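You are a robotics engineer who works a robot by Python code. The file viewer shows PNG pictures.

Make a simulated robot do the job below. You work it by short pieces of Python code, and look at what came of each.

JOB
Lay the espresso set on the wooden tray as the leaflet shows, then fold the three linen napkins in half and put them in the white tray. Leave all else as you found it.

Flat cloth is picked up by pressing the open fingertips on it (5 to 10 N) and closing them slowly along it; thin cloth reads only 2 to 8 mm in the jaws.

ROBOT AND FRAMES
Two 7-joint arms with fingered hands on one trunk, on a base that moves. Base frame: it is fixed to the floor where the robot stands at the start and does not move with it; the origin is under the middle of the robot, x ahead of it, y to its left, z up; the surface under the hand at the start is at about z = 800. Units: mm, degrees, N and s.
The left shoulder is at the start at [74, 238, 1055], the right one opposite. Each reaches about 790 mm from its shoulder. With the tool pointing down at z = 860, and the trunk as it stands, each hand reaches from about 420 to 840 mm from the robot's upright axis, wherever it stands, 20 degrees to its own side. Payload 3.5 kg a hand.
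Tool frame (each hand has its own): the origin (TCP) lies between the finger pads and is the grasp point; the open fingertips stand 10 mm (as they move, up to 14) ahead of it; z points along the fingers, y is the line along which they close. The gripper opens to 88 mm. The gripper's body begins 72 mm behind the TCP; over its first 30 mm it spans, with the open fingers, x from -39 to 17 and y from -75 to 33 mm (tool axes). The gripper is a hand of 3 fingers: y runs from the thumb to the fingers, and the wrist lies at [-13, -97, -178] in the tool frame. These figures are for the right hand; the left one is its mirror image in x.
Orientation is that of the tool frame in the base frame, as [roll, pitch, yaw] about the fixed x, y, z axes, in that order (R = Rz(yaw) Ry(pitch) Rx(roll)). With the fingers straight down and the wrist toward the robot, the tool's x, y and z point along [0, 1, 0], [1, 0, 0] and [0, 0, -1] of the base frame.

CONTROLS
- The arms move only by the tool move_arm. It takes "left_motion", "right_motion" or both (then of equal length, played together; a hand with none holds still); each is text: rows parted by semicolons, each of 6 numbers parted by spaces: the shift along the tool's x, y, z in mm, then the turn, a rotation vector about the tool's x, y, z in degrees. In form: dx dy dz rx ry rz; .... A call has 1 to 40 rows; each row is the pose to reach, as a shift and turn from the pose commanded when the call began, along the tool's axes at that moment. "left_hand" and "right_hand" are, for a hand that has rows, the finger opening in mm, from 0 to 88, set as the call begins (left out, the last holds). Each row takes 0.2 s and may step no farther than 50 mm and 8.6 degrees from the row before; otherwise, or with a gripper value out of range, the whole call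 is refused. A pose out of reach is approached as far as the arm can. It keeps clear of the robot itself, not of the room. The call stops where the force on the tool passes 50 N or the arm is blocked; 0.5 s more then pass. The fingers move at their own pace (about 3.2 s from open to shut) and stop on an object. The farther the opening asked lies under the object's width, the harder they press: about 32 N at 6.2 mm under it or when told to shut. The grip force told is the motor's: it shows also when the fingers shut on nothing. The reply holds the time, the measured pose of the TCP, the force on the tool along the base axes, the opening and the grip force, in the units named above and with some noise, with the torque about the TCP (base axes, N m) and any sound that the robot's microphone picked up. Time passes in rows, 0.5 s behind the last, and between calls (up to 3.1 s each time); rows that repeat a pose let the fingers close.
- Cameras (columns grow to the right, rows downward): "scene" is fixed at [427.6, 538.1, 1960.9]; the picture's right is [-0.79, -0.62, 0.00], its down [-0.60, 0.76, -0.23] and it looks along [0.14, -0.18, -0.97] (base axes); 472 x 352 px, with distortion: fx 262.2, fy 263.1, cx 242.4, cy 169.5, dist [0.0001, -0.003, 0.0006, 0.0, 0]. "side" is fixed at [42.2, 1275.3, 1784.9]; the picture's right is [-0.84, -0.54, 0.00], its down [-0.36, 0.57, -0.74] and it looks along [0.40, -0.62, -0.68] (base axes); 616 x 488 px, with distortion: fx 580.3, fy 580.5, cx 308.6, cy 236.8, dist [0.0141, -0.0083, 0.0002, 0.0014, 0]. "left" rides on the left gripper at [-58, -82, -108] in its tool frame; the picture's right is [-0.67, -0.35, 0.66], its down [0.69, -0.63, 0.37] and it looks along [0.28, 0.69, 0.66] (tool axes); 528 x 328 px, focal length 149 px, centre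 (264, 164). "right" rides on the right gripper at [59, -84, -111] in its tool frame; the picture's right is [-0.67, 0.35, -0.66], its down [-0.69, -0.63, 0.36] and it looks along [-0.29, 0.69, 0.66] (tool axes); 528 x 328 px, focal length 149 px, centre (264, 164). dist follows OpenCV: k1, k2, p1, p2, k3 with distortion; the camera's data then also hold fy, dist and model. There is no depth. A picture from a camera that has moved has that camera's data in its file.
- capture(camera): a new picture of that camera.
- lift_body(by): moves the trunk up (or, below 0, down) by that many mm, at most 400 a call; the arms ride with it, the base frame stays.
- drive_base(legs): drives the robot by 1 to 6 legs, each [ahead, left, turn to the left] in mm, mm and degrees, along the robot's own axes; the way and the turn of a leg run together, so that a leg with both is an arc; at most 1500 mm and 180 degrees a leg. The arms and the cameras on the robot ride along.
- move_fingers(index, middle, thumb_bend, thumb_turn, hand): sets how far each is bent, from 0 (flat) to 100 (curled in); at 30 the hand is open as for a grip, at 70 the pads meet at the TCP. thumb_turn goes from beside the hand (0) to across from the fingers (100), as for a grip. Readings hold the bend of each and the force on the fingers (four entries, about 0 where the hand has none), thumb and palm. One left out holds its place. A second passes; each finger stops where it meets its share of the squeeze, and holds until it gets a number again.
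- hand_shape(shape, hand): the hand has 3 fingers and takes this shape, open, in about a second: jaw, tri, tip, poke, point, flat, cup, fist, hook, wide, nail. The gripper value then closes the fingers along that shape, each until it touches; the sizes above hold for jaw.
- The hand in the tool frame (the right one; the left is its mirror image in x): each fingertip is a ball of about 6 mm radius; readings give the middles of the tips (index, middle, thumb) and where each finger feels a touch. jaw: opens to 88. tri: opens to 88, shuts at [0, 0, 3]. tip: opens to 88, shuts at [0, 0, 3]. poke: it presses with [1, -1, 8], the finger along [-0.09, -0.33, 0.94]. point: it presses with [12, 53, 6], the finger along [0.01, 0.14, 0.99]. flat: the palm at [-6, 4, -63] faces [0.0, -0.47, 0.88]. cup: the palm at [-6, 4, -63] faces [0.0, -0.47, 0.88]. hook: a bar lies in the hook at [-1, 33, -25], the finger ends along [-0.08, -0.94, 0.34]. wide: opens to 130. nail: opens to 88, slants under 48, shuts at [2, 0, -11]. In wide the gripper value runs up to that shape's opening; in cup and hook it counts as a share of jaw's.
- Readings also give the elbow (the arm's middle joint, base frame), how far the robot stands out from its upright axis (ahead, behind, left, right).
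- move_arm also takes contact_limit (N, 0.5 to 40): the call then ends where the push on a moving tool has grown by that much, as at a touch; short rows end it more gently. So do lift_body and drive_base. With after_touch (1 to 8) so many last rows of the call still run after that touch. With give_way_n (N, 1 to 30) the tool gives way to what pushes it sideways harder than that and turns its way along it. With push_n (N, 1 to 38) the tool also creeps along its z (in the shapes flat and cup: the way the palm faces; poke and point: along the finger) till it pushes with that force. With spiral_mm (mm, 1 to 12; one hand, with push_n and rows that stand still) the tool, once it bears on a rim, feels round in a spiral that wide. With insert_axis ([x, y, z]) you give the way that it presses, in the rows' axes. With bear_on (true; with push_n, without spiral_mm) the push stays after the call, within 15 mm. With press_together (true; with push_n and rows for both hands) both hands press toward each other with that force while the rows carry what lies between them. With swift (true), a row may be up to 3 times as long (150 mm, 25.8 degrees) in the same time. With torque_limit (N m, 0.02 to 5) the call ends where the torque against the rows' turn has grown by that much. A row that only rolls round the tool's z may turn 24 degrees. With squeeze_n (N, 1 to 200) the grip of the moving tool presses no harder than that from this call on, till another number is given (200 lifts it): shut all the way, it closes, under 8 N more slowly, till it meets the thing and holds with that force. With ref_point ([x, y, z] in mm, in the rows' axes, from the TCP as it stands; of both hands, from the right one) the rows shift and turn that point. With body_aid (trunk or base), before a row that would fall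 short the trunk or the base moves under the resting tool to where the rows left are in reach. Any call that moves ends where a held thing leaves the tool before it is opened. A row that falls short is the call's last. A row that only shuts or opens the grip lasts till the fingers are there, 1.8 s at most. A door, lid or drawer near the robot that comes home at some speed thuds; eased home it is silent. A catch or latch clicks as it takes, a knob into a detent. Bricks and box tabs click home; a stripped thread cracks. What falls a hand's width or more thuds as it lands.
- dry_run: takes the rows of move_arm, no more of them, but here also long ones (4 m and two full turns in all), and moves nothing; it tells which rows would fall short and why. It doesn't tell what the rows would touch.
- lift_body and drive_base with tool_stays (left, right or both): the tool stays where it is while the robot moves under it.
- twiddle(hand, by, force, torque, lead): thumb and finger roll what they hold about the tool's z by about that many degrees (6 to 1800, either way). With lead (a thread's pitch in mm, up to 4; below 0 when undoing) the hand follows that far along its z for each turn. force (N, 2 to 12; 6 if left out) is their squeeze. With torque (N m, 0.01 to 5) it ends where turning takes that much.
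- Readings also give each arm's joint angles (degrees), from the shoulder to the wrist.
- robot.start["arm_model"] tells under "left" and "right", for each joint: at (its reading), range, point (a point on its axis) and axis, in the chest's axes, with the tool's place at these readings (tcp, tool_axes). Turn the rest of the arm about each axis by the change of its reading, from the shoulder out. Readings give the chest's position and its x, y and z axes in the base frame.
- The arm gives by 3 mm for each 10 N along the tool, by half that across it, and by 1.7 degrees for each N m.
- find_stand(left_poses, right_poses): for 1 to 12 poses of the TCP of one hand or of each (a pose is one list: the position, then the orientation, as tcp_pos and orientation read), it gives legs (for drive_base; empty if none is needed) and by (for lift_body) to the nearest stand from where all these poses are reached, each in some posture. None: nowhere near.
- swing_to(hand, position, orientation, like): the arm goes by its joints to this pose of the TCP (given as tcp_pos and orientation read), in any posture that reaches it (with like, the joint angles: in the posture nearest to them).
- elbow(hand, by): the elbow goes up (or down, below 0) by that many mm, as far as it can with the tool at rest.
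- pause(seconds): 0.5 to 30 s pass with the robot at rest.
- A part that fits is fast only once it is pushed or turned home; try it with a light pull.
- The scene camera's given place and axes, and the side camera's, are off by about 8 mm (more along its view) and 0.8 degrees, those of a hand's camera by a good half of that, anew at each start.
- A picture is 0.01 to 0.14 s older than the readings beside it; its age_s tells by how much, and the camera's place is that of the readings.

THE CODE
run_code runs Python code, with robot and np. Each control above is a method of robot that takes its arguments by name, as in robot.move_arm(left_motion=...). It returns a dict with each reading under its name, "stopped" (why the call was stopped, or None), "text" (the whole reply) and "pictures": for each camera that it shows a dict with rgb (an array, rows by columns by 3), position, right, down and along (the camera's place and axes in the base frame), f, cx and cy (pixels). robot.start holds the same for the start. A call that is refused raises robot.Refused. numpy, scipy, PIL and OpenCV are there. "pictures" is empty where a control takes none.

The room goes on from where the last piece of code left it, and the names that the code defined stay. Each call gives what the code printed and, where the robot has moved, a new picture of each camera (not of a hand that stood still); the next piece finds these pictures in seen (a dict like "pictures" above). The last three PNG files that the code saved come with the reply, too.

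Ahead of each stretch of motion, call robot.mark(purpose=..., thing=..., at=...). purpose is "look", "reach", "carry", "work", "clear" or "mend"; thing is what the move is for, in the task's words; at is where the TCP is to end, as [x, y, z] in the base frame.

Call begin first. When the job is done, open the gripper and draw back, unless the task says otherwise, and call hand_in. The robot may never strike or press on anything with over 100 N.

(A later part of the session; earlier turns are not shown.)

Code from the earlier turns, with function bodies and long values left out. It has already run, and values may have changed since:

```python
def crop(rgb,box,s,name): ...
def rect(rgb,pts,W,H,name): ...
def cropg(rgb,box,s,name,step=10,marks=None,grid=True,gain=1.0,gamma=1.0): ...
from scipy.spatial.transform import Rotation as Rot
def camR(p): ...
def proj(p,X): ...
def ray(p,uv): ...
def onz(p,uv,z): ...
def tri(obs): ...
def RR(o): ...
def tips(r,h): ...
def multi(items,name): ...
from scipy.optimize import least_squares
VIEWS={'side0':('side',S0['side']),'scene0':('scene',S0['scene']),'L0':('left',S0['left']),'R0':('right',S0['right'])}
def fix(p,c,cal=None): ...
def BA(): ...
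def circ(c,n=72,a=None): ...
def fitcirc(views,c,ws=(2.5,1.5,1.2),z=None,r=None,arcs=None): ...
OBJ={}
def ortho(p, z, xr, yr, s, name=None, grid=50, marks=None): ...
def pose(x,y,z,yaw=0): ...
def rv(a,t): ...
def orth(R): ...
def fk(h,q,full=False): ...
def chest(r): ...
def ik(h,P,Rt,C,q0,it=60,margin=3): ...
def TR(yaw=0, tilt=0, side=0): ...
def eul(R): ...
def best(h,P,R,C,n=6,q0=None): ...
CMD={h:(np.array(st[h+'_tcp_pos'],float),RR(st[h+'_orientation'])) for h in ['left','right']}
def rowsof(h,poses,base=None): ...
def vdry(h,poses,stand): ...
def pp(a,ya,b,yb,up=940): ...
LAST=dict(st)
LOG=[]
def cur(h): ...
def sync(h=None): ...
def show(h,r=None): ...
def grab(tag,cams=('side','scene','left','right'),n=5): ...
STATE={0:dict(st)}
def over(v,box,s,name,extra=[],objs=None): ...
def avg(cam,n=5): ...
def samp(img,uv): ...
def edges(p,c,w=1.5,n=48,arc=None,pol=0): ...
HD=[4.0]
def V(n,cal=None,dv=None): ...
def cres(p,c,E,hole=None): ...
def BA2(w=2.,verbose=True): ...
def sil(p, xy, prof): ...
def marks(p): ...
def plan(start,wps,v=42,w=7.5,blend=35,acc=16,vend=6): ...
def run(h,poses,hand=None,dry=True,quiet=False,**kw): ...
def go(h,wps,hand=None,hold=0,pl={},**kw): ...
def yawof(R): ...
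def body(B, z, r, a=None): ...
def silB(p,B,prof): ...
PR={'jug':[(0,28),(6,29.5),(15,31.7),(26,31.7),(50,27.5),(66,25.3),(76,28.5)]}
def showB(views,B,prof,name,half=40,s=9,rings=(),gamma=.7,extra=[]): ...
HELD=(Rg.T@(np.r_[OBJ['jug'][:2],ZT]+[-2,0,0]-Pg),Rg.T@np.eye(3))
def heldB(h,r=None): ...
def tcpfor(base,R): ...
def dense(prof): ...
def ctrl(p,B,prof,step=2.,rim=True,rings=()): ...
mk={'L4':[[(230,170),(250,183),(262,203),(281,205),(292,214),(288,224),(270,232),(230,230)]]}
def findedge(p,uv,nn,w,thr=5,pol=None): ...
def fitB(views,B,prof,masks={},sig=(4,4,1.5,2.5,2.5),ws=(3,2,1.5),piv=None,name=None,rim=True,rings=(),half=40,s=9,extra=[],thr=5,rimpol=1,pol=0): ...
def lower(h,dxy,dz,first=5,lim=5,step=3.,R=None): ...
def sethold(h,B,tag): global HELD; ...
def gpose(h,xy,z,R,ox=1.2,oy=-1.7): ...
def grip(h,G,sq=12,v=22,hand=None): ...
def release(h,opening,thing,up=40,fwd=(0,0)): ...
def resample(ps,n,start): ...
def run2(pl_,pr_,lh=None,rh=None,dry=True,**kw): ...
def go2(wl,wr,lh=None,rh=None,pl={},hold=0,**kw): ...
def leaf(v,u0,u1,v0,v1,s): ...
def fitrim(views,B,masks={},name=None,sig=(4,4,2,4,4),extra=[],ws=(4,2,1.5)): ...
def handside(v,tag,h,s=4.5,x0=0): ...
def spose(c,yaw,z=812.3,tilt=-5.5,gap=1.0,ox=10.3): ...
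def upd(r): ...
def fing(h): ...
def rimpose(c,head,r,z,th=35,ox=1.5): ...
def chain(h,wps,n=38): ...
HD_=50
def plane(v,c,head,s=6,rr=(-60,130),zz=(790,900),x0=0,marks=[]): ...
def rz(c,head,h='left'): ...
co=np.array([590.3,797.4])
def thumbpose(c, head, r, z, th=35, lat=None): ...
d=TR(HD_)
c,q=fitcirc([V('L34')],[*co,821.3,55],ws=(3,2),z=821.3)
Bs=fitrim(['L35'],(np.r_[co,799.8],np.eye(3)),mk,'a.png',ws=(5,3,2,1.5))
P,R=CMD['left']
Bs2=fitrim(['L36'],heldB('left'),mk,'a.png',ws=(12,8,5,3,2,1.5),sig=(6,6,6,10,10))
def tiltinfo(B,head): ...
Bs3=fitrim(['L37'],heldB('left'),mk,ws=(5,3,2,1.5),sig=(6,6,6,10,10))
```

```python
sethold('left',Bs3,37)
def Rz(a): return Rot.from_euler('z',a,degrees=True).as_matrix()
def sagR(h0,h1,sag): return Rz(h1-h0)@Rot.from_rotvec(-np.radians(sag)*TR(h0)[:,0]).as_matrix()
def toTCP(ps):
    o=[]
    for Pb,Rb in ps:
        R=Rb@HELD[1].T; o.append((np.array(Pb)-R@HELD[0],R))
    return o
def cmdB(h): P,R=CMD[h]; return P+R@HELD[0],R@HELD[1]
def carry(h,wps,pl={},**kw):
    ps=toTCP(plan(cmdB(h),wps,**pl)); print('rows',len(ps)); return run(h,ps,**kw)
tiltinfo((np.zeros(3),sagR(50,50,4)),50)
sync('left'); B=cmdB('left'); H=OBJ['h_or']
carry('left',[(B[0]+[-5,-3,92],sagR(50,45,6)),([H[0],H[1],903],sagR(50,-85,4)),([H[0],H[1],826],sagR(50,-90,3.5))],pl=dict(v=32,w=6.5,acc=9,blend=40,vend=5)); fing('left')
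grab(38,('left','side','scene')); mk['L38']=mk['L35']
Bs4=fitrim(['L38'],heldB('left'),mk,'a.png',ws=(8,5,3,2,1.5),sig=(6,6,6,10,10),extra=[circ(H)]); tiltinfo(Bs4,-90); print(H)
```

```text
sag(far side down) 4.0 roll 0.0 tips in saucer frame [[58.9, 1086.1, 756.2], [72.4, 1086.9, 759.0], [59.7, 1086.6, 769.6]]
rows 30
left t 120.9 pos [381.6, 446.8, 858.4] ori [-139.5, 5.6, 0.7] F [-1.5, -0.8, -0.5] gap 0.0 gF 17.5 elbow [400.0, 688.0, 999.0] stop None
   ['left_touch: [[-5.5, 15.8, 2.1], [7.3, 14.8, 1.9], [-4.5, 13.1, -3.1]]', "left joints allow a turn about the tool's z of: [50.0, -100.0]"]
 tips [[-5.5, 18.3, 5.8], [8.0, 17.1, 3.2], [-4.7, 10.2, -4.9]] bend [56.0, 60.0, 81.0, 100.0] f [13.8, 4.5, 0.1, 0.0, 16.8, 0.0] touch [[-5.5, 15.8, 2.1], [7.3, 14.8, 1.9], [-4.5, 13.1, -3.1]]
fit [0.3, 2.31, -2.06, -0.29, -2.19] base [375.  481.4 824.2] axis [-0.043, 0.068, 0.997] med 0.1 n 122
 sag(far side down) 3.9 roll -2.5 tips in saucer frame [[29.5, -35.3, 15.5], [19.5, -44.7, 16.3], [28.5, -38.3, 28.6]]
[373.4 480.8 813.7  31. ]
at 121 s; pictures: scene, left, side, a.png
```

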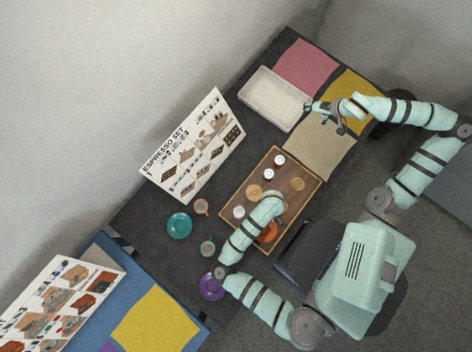

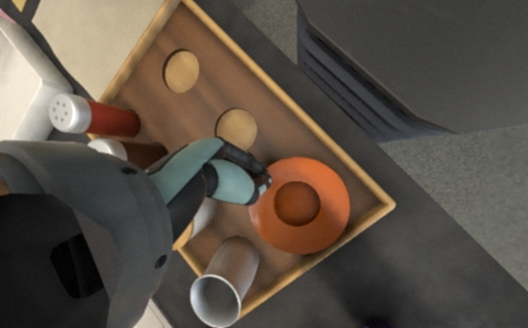

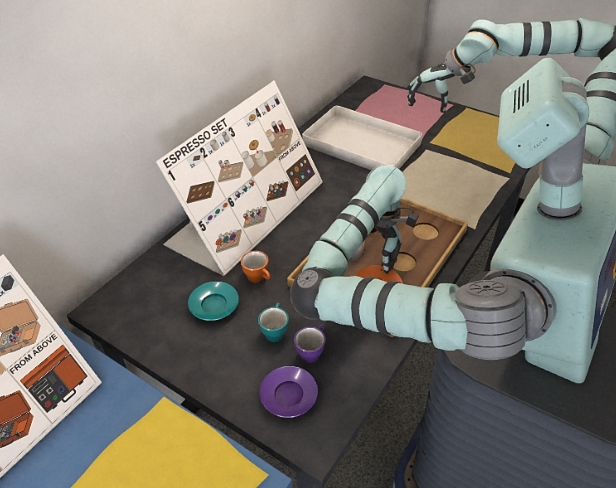

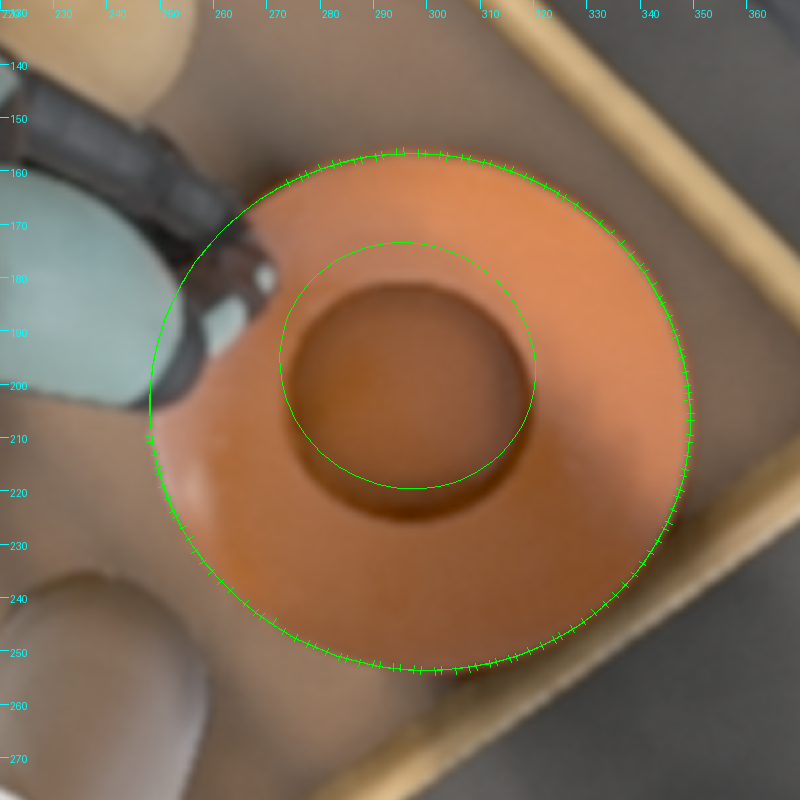

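```python
print('held',heldB('left')[0],np.round(heldB('left')[1][:,2],3))
def holecheck(v,n,w=2.5):
    p=V(v); c=OBJ[n].copy(); E=edges(p,c,w,n=48,pol=1)
    s=least_squares(lambda x: cres(p,c+[x[0],x[1],0,0],E,HD[0]),[0,0],loss='soft_l1',f_scale=.3); print(v,n,'offset',np.round(s.x,2).tolist(),len(E[0]))
holecheck('L38','h_teal'); holecheck('L38','h_pur')
mk['scene38']=[[(240,200),(285,190),(280,215),(262,228),(250,250),(235,245)]]
Bs5=fitrim(['L38','scene38'],heldB('left'),mk,'a.png',ws=(3,2,1.5),sig=(6,6,6,10,10),extra=[circ(H)]); tiltinfo(Bs5,-90)
multi([(V(v)['rgb'],(235,145,360,265),6,dict(gamma=.7,marks=silB(V(v),heldB('left',STATE[t]),PR['saucer'])+[proj(V(v),body(heldB('left',STATE[t]),11.4,27.3))])) for v,t in [('L37',37),('L38',38)]],'b.png')
```

```text
held [373.9 479.2 826.2] [-0.   0.1  1. ]
L38 h_teal offset [-0.29, 1.87] 30
L38 h_pur offset [-0.21, 2.59] 30
fit [0.37, 2.22, -1.95, -0.23, -1.97] base [375.  481.3 824.3] axis [-0.039, 0.067, 0.997] med 0.11 n 140
 sag(far side down) 3.8 roll -2.3 tips in saucer frame [[29.5, -35.1, 15.4], [19.5, -44.6, 16.3], [28.6, -38.1, 28.5]]
at 121 s; pictures: a.png, b.png
```

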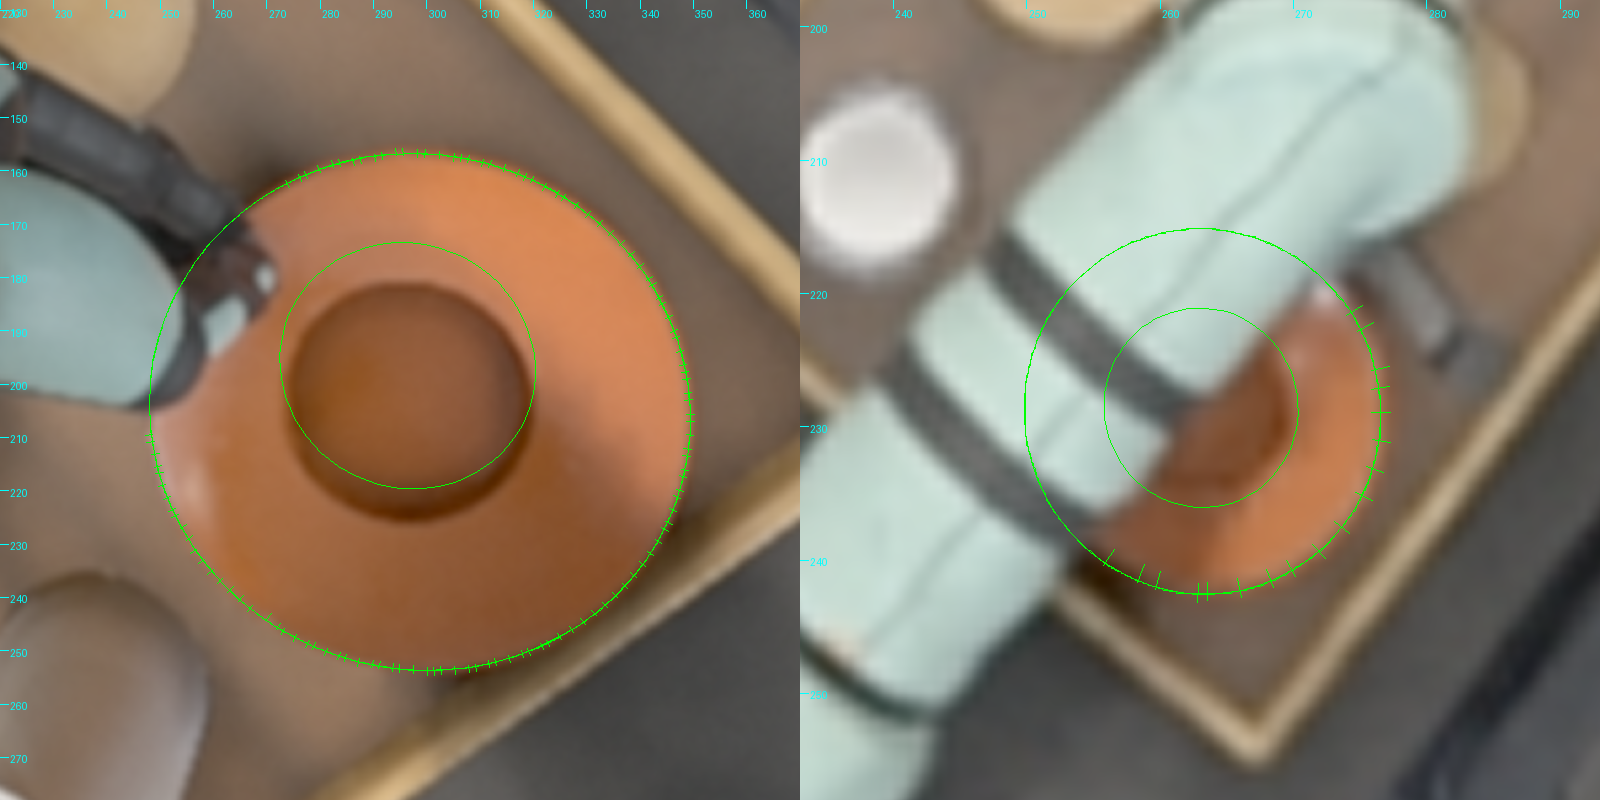

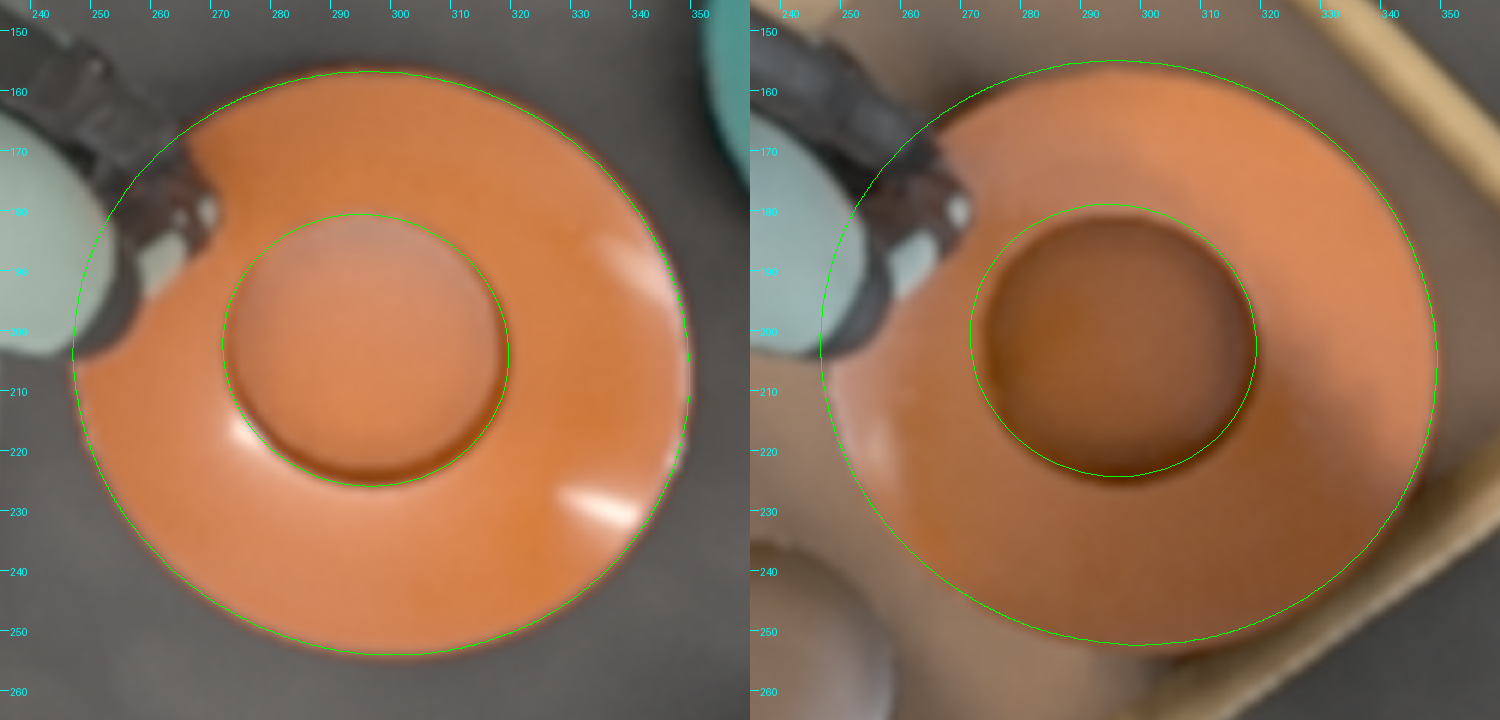

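```python
for t in [4,8,12,24,33,35,36,37,38]:
    r=STATE[t]; P,R=np.array(r['left_tcp_pos']),RR(r['left_orientation']); p=VIEWS['L%d'%t][1]
    print(t,R.T@(p['position']-P),np.round(Rot.from_matrix(camR(p)@R).as_rotvec(degrees=True),2).tolist())
print(CMD['left'][0],eul(CMD['left'][1]),LAST['left_tcp_pos'],LAST['left_orientation'])
print(VIEWS['L38'][1]['position'],seen['left']['position'],[LOG[-1].get(k) for k in ['chest position','robot x, y, heading']])
```

```text
4 [ -57.2  -81.2 -108.4] [41.62, 46.76, 130.87]
8 [ -57.   -81.3 -108.2] [41.65, 46.76, 130.85]
12 [ -57.3  -81.2 -108.4] [41.69, 46.7, 130.87]
24 [ -57.2  -81.1 -108.4] [41.62, 46.76, 130.85]
33 [ -58.3  -81.2 -108.9] [41.66, 46.82, 130.78]
35 [ -58.2  -81.1 -108.8] [41.6, 46.88, 130.89]
36 [ -58.1  -81.1 -109. ] [41.54, 46.9, 130.93]
37 [ -58.1  -81.1 -109.1] [41.57, 46.9, 130.93]
38 [ -57.   -82.1 -108.1] [41.45, 46.74, 130.9]
[380.9 448.3 858.1] [-139.4    5.9    0.3] [381.6, 446.8, 858.4] [-139.5, 5.6, 0.7]
[338.2 438.5 998.9] [338.2 438.5 998.9] [[55.0, 415.4, 1078.6], [14.4, 415.8, 0.4]]
at 121 s; pictures: none, as the robot has not moved
```

```python
def viaCam(B,v0,v1):
    a,b=V(v0),V(v1); M=camR(b).T@camR(a); return b['position']+M@(B[0]-a['position']),M@B[1]
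Bv=viaCam(Bs3,'L37','L38'); print(Bv[0],np.round(Bv[1][:,2],3))
est=(Bv[0]+Bs5[0])/2; tgt=H[:2]+[-0.3,1.15]; print(est,tgt)
sethold('left',(est,Bv[1]),38)
dxy=tgt-est[:2]
lower('left',dxy,est[2]-807.2,first=6,step=2.5); fing('left')
grab(39,('left','scene')); mk['L39']=mk['L35']
Bs6=fitrim(['L39'],heldB('left'),mk,'a.png',ws=(5,3,2,1.5),sig=(6,6,6,10,10),extra=[circ(H)]); tiltinfo(Bs6,-90); holecheck('L39','h_teal')
```

```text
[374.9 481.  826.1] [-0.   0.1  1. ]
[375.  481.1 825.2] [373.1 481.9]
left t 123.0 pos [380.7, 448.5, 840.4] ori [-139.5, 5.6, 0.7] F [-0.4, -1.7, -0.9] gap 0.0 gF 18.3 elbow [395.0, 690.0, 984.0] stop None
   ['left_touch: [[-5.4, 16.6, 1.5], [7.6, 14.1, 2.8], [-4.0, 13.2, -3.0]]', "left joints allow a turn about the tool's z of: [50.0, -100.0]"]
[[-5.5, 18.3, 5.8], [8.0, 17.1, 3.2], [-4.7, 10.2, -4.9]] [[-5.4, 16.6, 1.5], [7.6, 14.1, 2.8], [-4.0, 13.2, -3.0]]
 tips [[-5.5, 18.3, 5.8], [8.0, 17.1, 3.2], [-4.7, 10.2, -4.9]] bend [56.0, 60.0, 81.0, 100.0] f [14.0, 4.8, 0.0, 0.0, 17.5, 0.1] touch [[-5.4, 16.6, 1.5], [7.6, 14.1, 2.8], [-4.0, 13.2, -3.0]]
fit [-0.53, 0.45, -0.24, 2.0, -0.57] base [373.7 484.  806.9] axis [-0.014, 0.025, 1.0] med 0.1 n 123
 sag(far side down) 1.4 roll -0.8 tips in saucer frame [[29.7, -35.4, 16.7], [19.7, -44.7, 17.9], [28.7, -37.7, 29.9]]
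L39 h_teal offset [-0.17, 1.96] 26
at 123 s; pictures: scene, left, side, a.png
```

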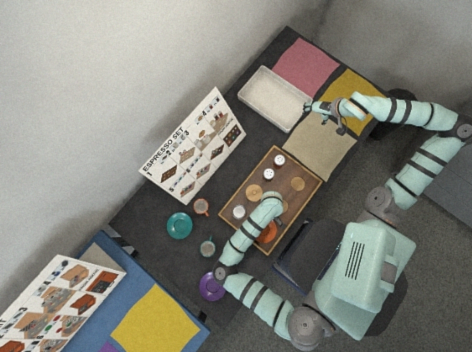

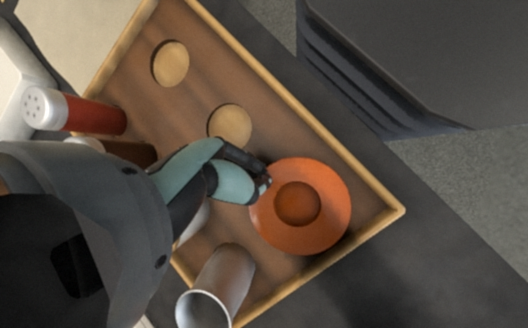

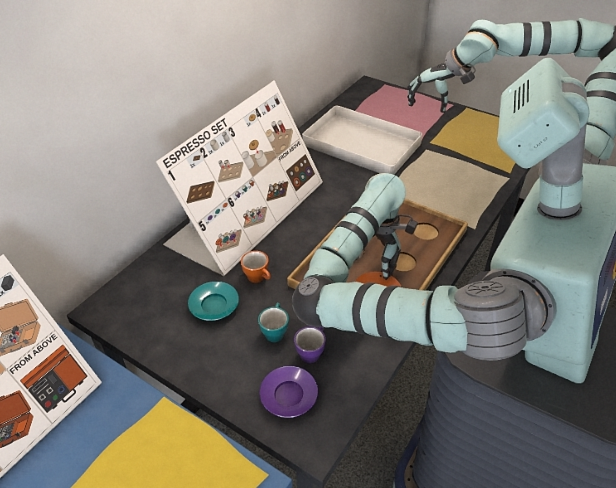

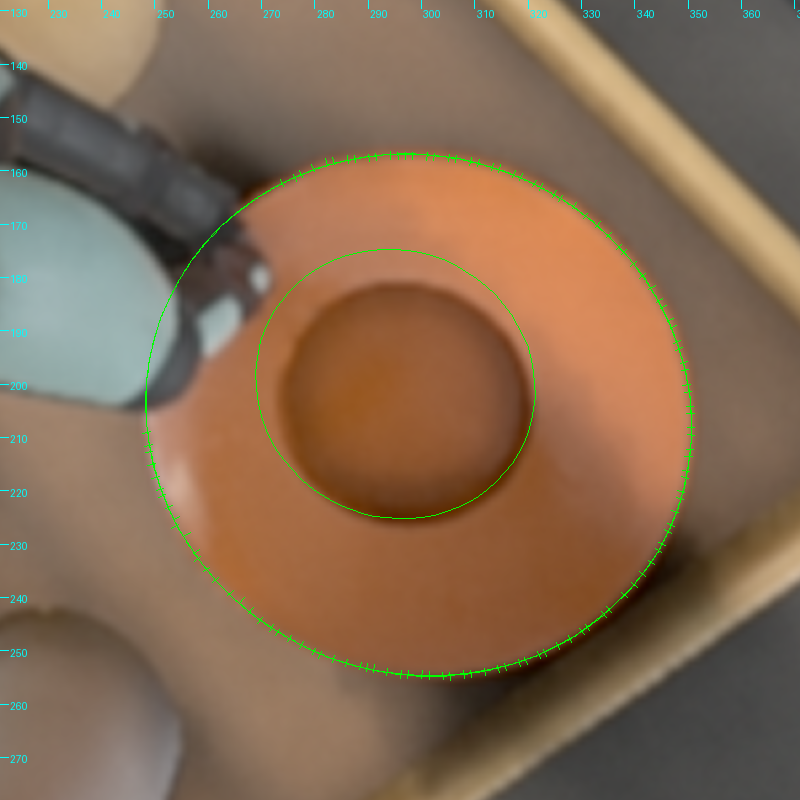

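```python
robot.mark(purpose='clear',thing='orange saucer',at=[381,430,890])
r=upd(robot.move_fingers(index=55,middle=55,thumb_bend=72,hand='left')); show('left'); fing('left')
P,R=CMD['left']; d=TR(-90)
go('left',[(P+d[:,1]*21+[0,0,1],R),(P+d[:,1]*24+[0,0,55],R)],pl=dict(v=16,acc=6,blend=5,vend=12)); fing('left')
grab(40,('left','side','scene'))
PR['saucer']=[(0,28),(6,29),(19.5,54),(21.5,55.1)]
mk['L40']=mk['L35']; mk['scene40']=mk['scene38']
Bo=fitrim(['L40'],(np.r_[H[:2],807.6],np.eye(3)),mk,'a.png',ws=(4,3,2,1.5),sig=(6,6,6,10,10),extra=[circ(H)]); holecheck('L40','h_teal')
```

```text
left t 124.2 pos [380.6, 448.9, 839.7] ori [-139.5, 5.6, 0.7] F [-0.5, -0.2, -1.3] gap 3.1 gF 0.1 elbow [395.0, 690.0, 984.0] stop None
 tips [[-5.2, 13.3, 6.3], [8.0, 17.8, 5.3], [-1.6, -5.5, 0.5]] bend [60.0, 58.0, 68.0, 100.0] f [0.4, 0.0, 0.1, 0.0, 0.0, 0.0] touch [[-6.7, 10.6, -11.6], None, None]
left t 125.9 pos [380.5, 425.0, 894.7] ori [-139.5, 5.6, 0.6] F [-0.8, 0.6, -0.8] gap 11.7 gF 0.1 elbow [411.0, 666.0, 1034.0] stop None
   ["left joints allow a turn about the tool's z of: [40.0, -90.0]"]
 tips [[-5.8, 22.0, 4.1], [10.4, 22.8, 2.5], [-0.2, -4.4, 0.9]] bend [55.0, 55.0, 71.0, 100.0] f [0.0, 0.1, 0.0, 0.0, 0.0, 0.0] touch None
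fit [-0.83, 1.34, -0.96, 1.27, 1.49] base [372.  482.6 806.7] axis [0.026, -0.022, 0.999] med 0.11 n 108
L40 h_teal offset [-0.67, 1.56] 39
at 126 s; pictures: scene, left, side, a.png
```

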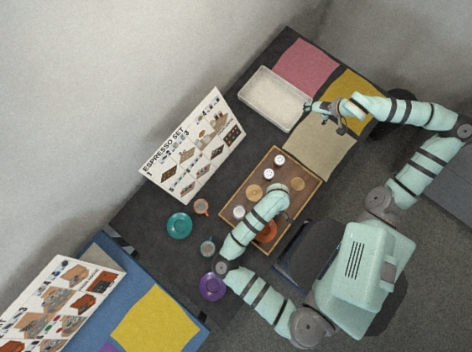

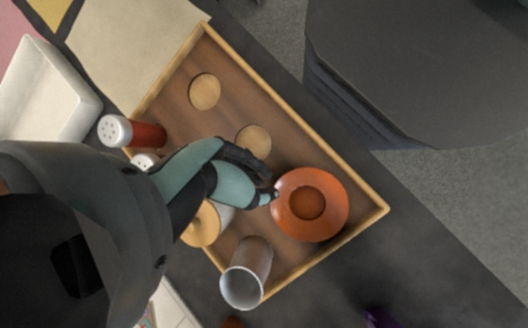

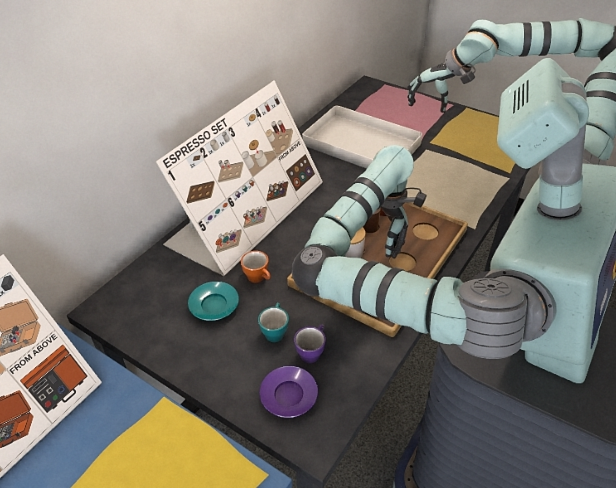

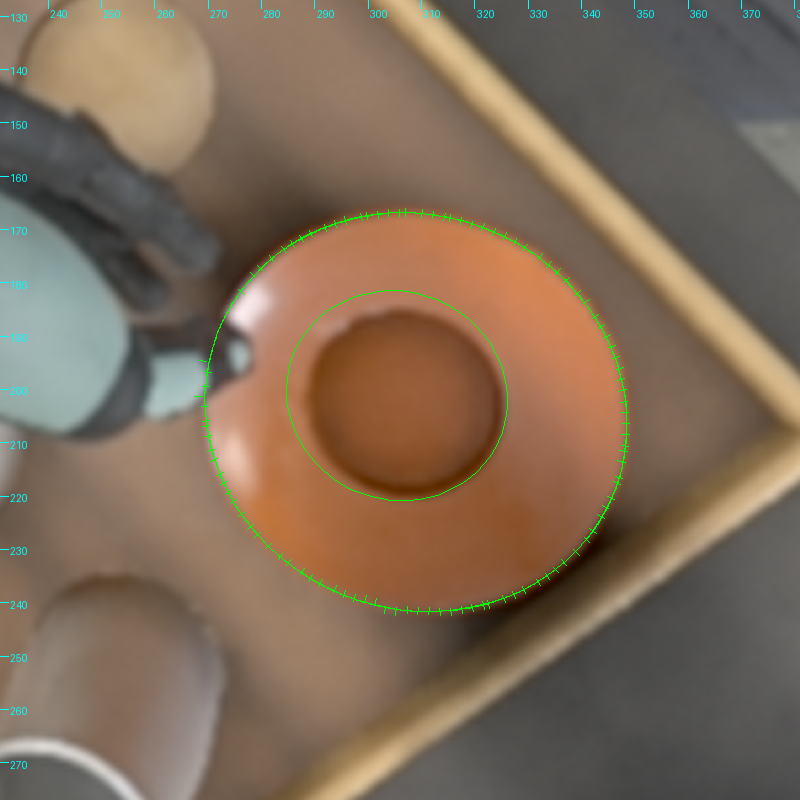

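```python
ct=np.array([664.0,690.0])
robot.mark(purpose='reach',thing='teal saucer',at=[671,718,828])
r=upd(robot.move_fingers(index=47,middle=47,thumb_bend=82,hand='left')); fing('left')
def thumbpose(c,head,r,z,th=35,t=(-4.3,12,-5.5)):
    d=TR(head); R=TR(head,-th); return np.r_[c[:2],z]+d[:,1]*r-R@np.array(t),R
sync('left'); P,R=CMD['left']
for hd in (70,80,90):
    A=thumbpose(ct,hd,55,832)
    print(hd,chain('left',[(P+[10,10,50],TR(-80,-38)),([(P[0]+A[0][0])/2,(P[1]+A[0][1])/2,945],TR(0,-35)),(A[0]+[0,0,75],A[1]),A]))
```

```text
tips [[-5.1, 30.3, 4.0], [10.0, 31.9, 2.7], [-4.4, 11.8, -5.3]] bend [47.0, 47.0, 82.0, 100.0] f [0.1, 0.0, 0.0, 0.1, 0.0, 0.1] touch None
70 every row is in reach
80 every row is in reach
90 every row is in reach
at 127 s; pictures: scene, left, side
```

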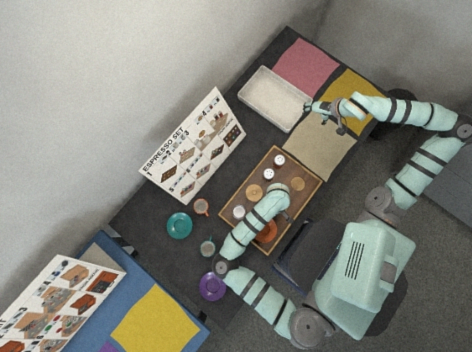

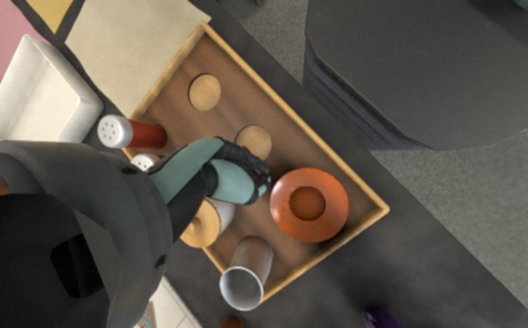

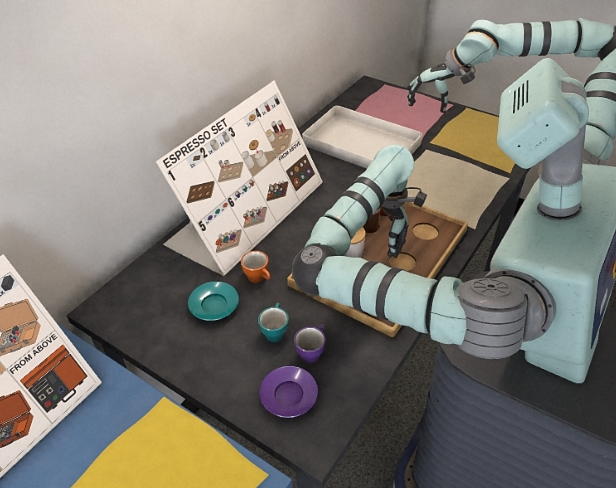

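```python
HD_=80; A=thumbpose(ct,HD_,55.5,832)
go('left',[(P+[10,10,52],TR(-80,-38)),([(P[0]+A[0][0])/2,(P[1]+A[0][1])/2,948],TR(0,-35)),(A[0]+[0,0,75],A[1]),A],pl=dict(v=44,w=8,blend=35,vend=4)); fing('left')
grab(41,('left','side','scene'))
c,q=fitcirc([V('L41')],[*ct,821.3,55],ws=(3,2),z=821.3); print(c,q); print(rz(c,HD_))
mk['L41']=mk['L35']
Bo=fitrim(['side41','scene41'],(np.r_[H[:2],807.6],np.eye(3)),mk,'a.png',ws=(2,1.5),sig=(6,6,6,10,10),extra=[circ(H)])
```

```text
left t 133.4 pos [668.6, 731.7, 833.5] ori [-144.8, -0.3, 169.5] F [0.6, 2.0, -0.9] gap 7.1 gF 0.0 elbow [375.0, 802.0, 1066.0] stop None
   ["left joints allow a turn about the tool's z of: [120.0, -10.0]"]
 tips [[-5.1, 30.3, 4.0], [10.0, 31.9, 2.7], [-4.0, 10.6, -6.0]] bend [47.0, 47.0, 82.0, 100.0] f [0.1, 0.0, 0.1, 0.0, 0.0, 0.1] touch None
[665.2 689.8 821.3  54.8] 0.11
[[ -1.2  64.2 812.7]
 [ 13.9  66.4 813. ]
 [ -0.1  53.9 832.3]]
fit [-0.87, -0.79, 0.43, 1.32, -1.15] base [372.9 480.5 808. ] axis [-0.02, -0.023, 1.0] med 0.19 n 92
at 133 s; pictures: scene, left, side, a.png
```

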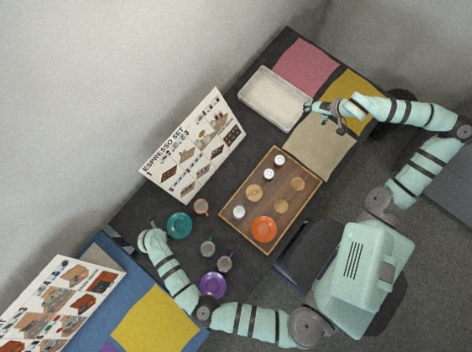

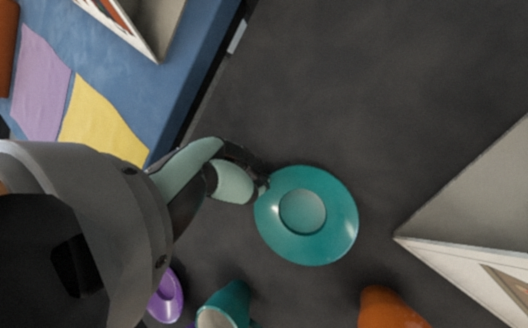

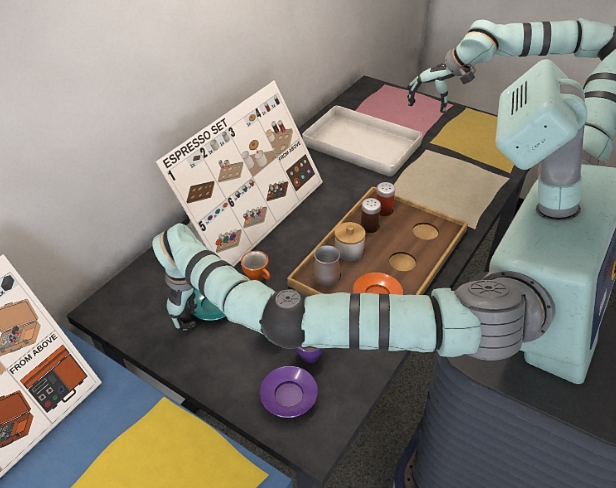

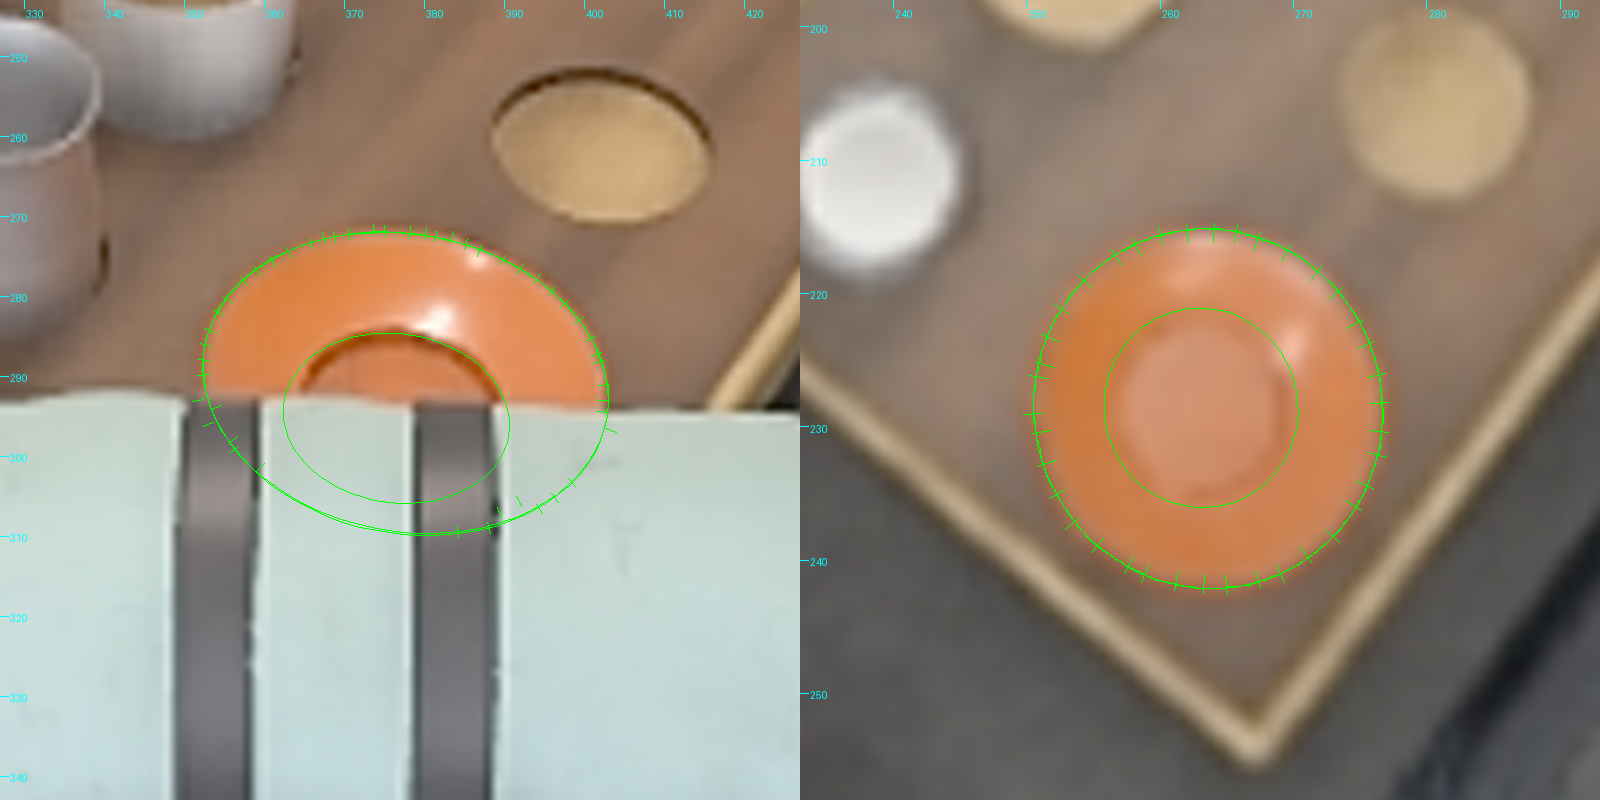

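```python
ct=c[:2]; sync('left'); P,R=CMD['left']; d=TR(HD_)
run('left',[(P-d[:,1]*12*k+[0,0,-4.3*k],R) for k in (.25,.55,.85,1)],contact_limit=6); fing('left'); print(rz(ct,HD_))
r=upd(robot.move_fingers(index=66,middle=59,hand='left')); show('left'); fing('left'); print(rz(ct,HD_))
assert LAST['left_finger forces'][4]>8
robot.mark(purpose='carry',thing='teal saucer',at=[380,323,840])
sync('left'); P,R=CMD['left']
run('left',[(P+[0,0,z],R) for z in (2,6,11,16,19)]); fing('left')
grab(42,('left',)); mk['L42']=mk['L35']
Bs2=fitrim(['L42'],viaCam(Bs3,'L37','L42'),mk,'a.png',ws=(12,8,5,3,2,1.5),sig=(6,6,6,10,10)); tiltinfo(Bs2,HD_)
```

```text
left t 134.6 pos [667.1, 719.7, 828.8] ori [-144.9, -0.3, 169.6] F [1.0, 1.0, -0.1] gap 7.5 gF 0.1 elbow [376.0, 801.0, 1064.0] stop None
   ["left joints allow a turn about the tool's z of: [130.0, -20.0]"]
 tips [[-5.1, 30.3, 4.0], [10.0, 31.9, 2.7], [-2.8, 12.0, -6.4]] bend [47.0, 47.0, 82.0, 100.0] f [0.0, 0.1, 0.0, 0.0, 0.1, 0.0] touch None
[[ -1.8  52.2 808.1]
 [ 13.3  54.4 808.3]
 [  0.5  43.2 827.1]]
left t 135.8 pos [667.3, 719.6, 829.1] ori [-144.7, -0.3, 169.6] F [1.5, 0.8, 0.2] gap 0.0 gF 14.7 elbow [376.0, 801.0, 1064.0] stop None
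 tips [[-6.5, 17.2, 6.0], [9.3, 17.7, 3.1], [-4.2, 8.6, -5.1]] bend [57.0, 60.0, 77.0, 100.0] f [12.0, 3.2, 0.0, 0.1, 13.7, 0.1] touch [[-6.7, 18.3, -6.8], [7.7, 14.7, 1.8], [-2.5, 10.5, -1.5]]
[[ -3.4  40.2 814.2]
 [ 12.4  42.4 816.4]
 [ -1.1  39.6 828.3]]
left t 137.0 pos [667.1, 719.5, 847.7] ori [-144.9, -0.2, 169.6] F [0.1, 1.4, -2.6] gap 0.0 gF 12.8 elbow [375.0, 803.0, 1074.0] stop None
   ['left_touch: [[-7.3, 18.1, -8.0], [8.4, 14.1, 0.6], [-3.7, 13.4, -3.3]]', "left joints allow a turn about the tool's z of: [130.0, -20.0]"]
 tips [[-6.9, 18.6, 5.6], [9.3, 17.7, 3.1], [-3.7, 10.0, -5.7]] bend [56.0, 60.0, 77.0, 100.0] f [11.0, 3.1, 0.1, 0.0, 11.6, 0.1] touch [[-7.3, 18.1, -8.0], [8.4, 14.1, 0.6], [-3.7, 13.4, -3.3]]
fit [-4.51, -0.48, 1.01, -1.88, -3.44] base [662.7 688.4 812.6] axis [0.017, -0.14, 0.99] med 0.1 n 121
 sag(far side down) 7.8 roll -2.4 tips in saucer frame [[-27.0, 37.2, 14.0], [-13.4, 46.2, 15.8], [-24.4, 40.2, 28.0]]
at 137 s; pictures: scene, left, side, a.png
```

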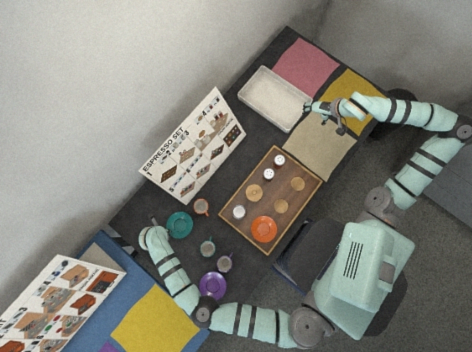

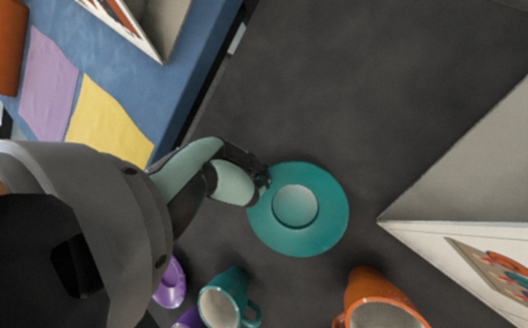

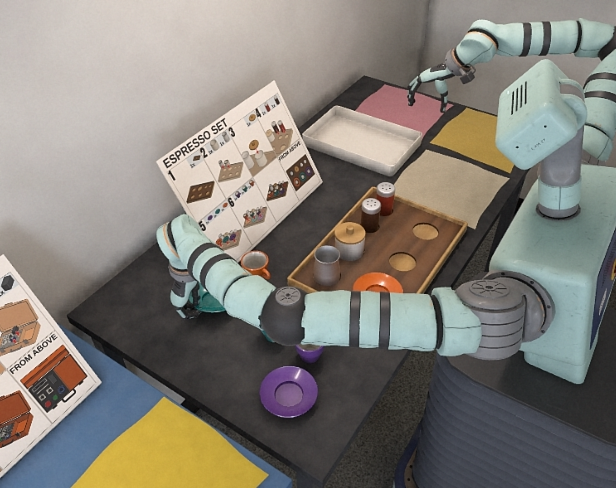

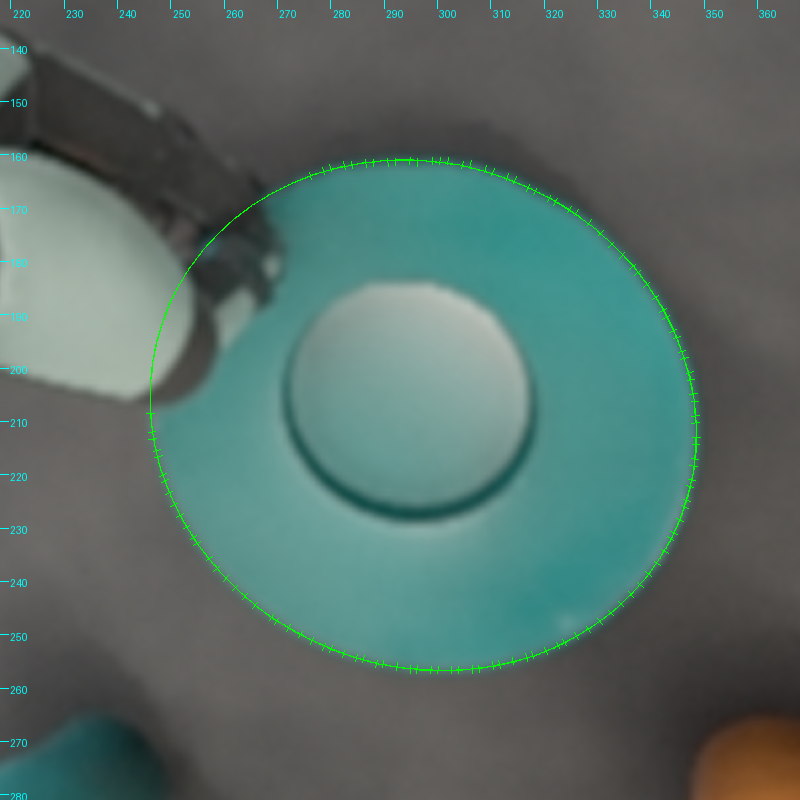

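```python
r=upd(robot.move_fingers(index=72,hand='left')); fing('left')
grab(43,('left',)); mk['L43']=mk['L35']
Bs4=fitrim(['L43'],Bs2,mk,'a.png',ws=(5,3,2,1.5),sig=(6,6,6,10,10)); tiltinfo(Bs4,HD_)
```

```text
tips [[-5.5, 18.2, 5.7], [9.3, 17.9, 3.5], [-4.2, 9.4, -5.7]] bend [56.0, 59.0, 76.0, 100.0] f [8.6, 1.9, 0.0, 0.0, 9.4, 0.0] touch [[-5.5, 14.6, 2.0], [8.6, 12.9, 2.2], [-3.4, 12.5, -4.3]]
fit [0.66, -0.61, -3.07, 2.5, -0.51] base [663.5 688.7 809.7] axis [0.008, -0.183, 0.983] med 0.09 n 118
 sag(far side down) 10.3 roll -2.3 tips in saucer frame [[-25.2, 38.4, 14.8], [-13.0, 47.0, 16.0], [-24.6, 41.0, 29.0]]
at 138 s; pictures: scene, side, a.png
```

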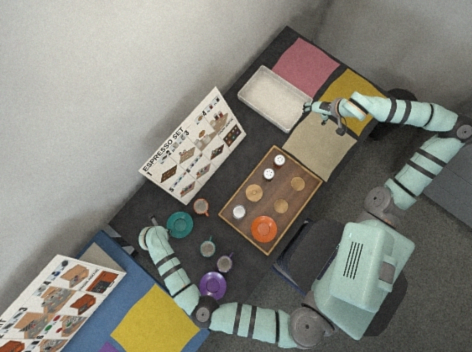

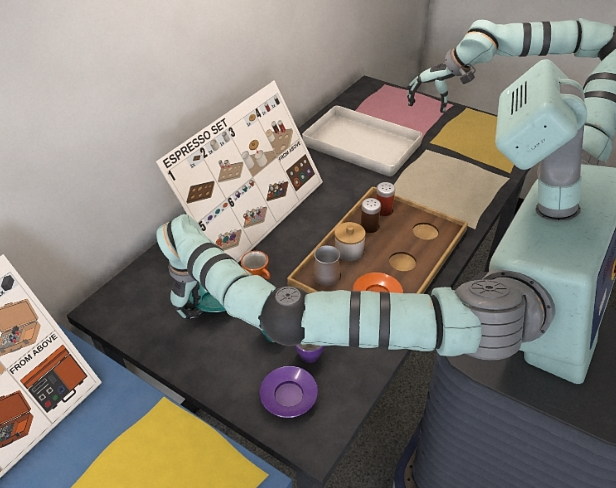

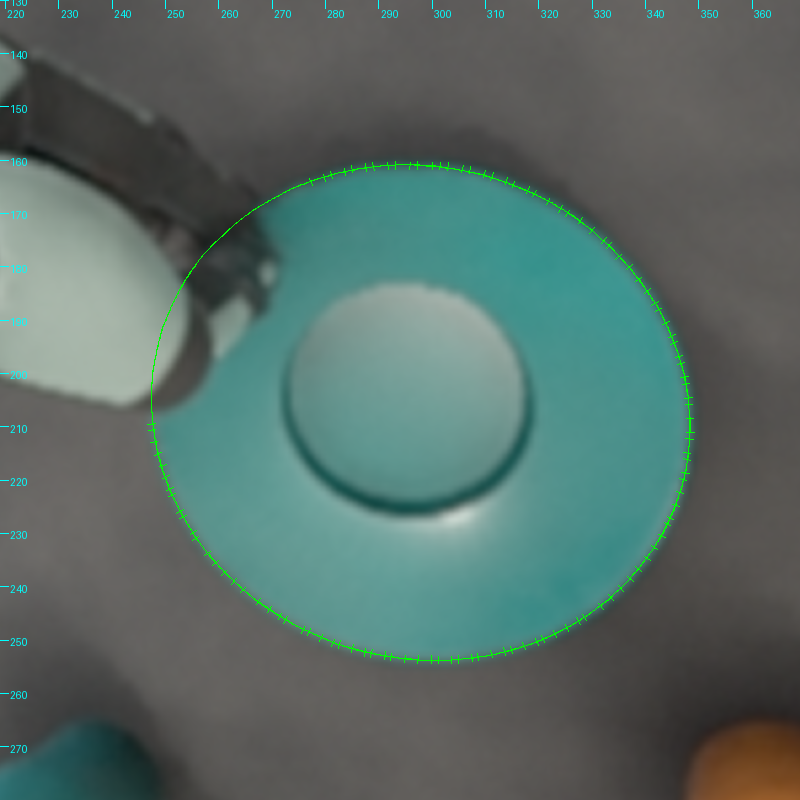

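```python
r=upd(robot.pause(seconds=1.2)); fing('left')
grab(44,('left',)); mk['L44']=mk['L35']
Bs5=fitrim(['L44'],Bs4,mk,ws=(5,3,2,1.5),sig=(6,6,6,10,10)); tiltinfo(Bs5,HD_)
```

```text
tips [[-5.5, 18.2, 5.7], [8.8, 17.0, 2.6], [-4.2, 9.4, -5.7]] bend [57.0, 60.0, 76.0, 100.0] f [8.6, 2.0, 0.1, 0.0, 9.4, 0.0] touch [[-5.9, 15.3, 1.9], [7.7, 13.0, 1.8], [-4.2, 12.4, -3.8]]
fit [1.68, -0.11, 0.31, 0.89, 2.77] base [664.2 688.9 810.1] axis [0.056, -0.198, 0.979] med 0.09 n 121
 sag(far side down) 10.7 roll -5.1 tips in saucer frame [[-23.5, 39.0, 14.2], [-11.6, 47.3, 16.0], [-22.3, 42.0, 28.3]]
at 139 s; pictures: scene, side
```

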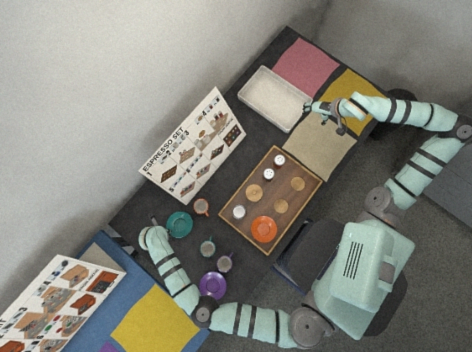

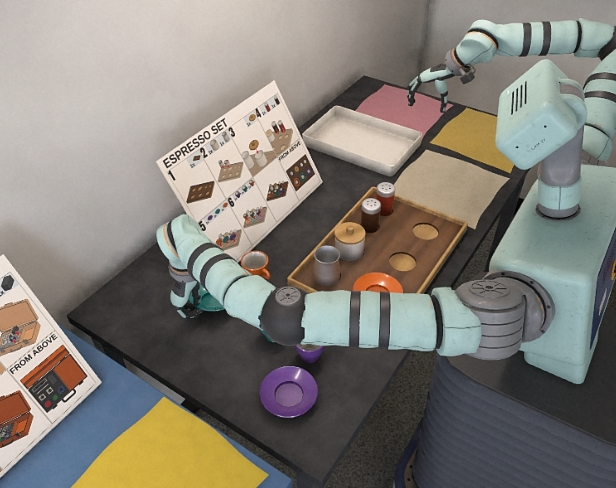

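```python
def level(B):  # same tilt, but with no spin about the vertical
    n=B[1][:,2]; ax=np.cross([0,0,1],n); return B[0],Rot.from_rotvec(ax/np.linalg.norm(ax)*np.arccos(n[2])).as_matrix()
STATE[44]=dict(LAST); Bs5=level(Bs5); sethold('left',Bs5,44)
sync('left'); B=cmdB('left'); H=OBJ['h_teal']
carry('left',[(B[0]+[-8,-3,102],sagR(80,72,8)),([H[0],H[1],915],sagR(80,-84,5)),([H[0],H[1],826],sagR(80,-90,4))],pl=dict(v=30,w=6.2,acc=7,blend=45,vend=4)); fing('left')
grab(45,('left','side','scene')); mk['L45']=mk['L35']
Bv=viaCam(Bs5,'L44','L45'); print(Bv[0],np.round(Bv[1][:,2],3))
Bs6=fitrim(['L45'],Bv,mk,'a.png',ws=(8,5,3,2,1.5),sig=(6,6,6,10,10),extra=[circ(H)]); tiltinfo(level(Bs6),-90); print(H); holecheck('L45','h_pur')
multi([(V(v)['rgb'],(235,145,360,265),6,dict(gamma=.7,marks=silB(V(v),b,PR['saucer'])+[proj(V(v),body(b,11.4,27.3))])) for v,b in [('L44',Bs5),('L45',Bv)]],'b.png')
```

```text
rows 37
left t 147.7 pos [378.7, 320.3, 859.0] ori [-138.3, 4.7, 0.0] F [-3.3, 0.5, -1.1] gap 0.0 gF 10.0 elbow [394.0, 561.0, 1019.0] stop None
   ['left_touch: [[-6.0, 14.9, 2.3], [7.4, 13.2, 2.1], [-4.0, 13.0, -4.3]]', "left joints allow a turn about the tool's z of: [50.0, -60.0]"]
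 tips [[-5.5, 18.2, 5.7], [8.8, 17.0, 2.6], [-4.2, 9.4, -5.7]] bend [56.0, 60.0, 76.0, 100.0] f [8.4, 2.0, 0.0, 0.0, 9.4, 0.0] touch [[-6.0, 14.9, 2.3], [7.4, 13.2, 2.1], [-4.0, 13.0, -4.3]]
[374.5 356.1 825.7] [-0.   0.1  1. ]
fit [-0.13, 0.2, -0.82, -0.43, -0.95] base [374.7 356.1 824.9] axis [-0.021, 0.079, 0.997] med 0.18 n 119
 sag(far side down) 4.5 roll -1.2 tips in saucer frame [[-2.5, 46.9, 14.6], [12.0, 48.2, 16.2], [0.3, 49.0, 28.7]]
[372.4 356.  813.6  31. ]
L45 h_pur offset [-0.17, 1.58] 31
at 148 s; pictures: scene, left, side, a.png, b.png
```

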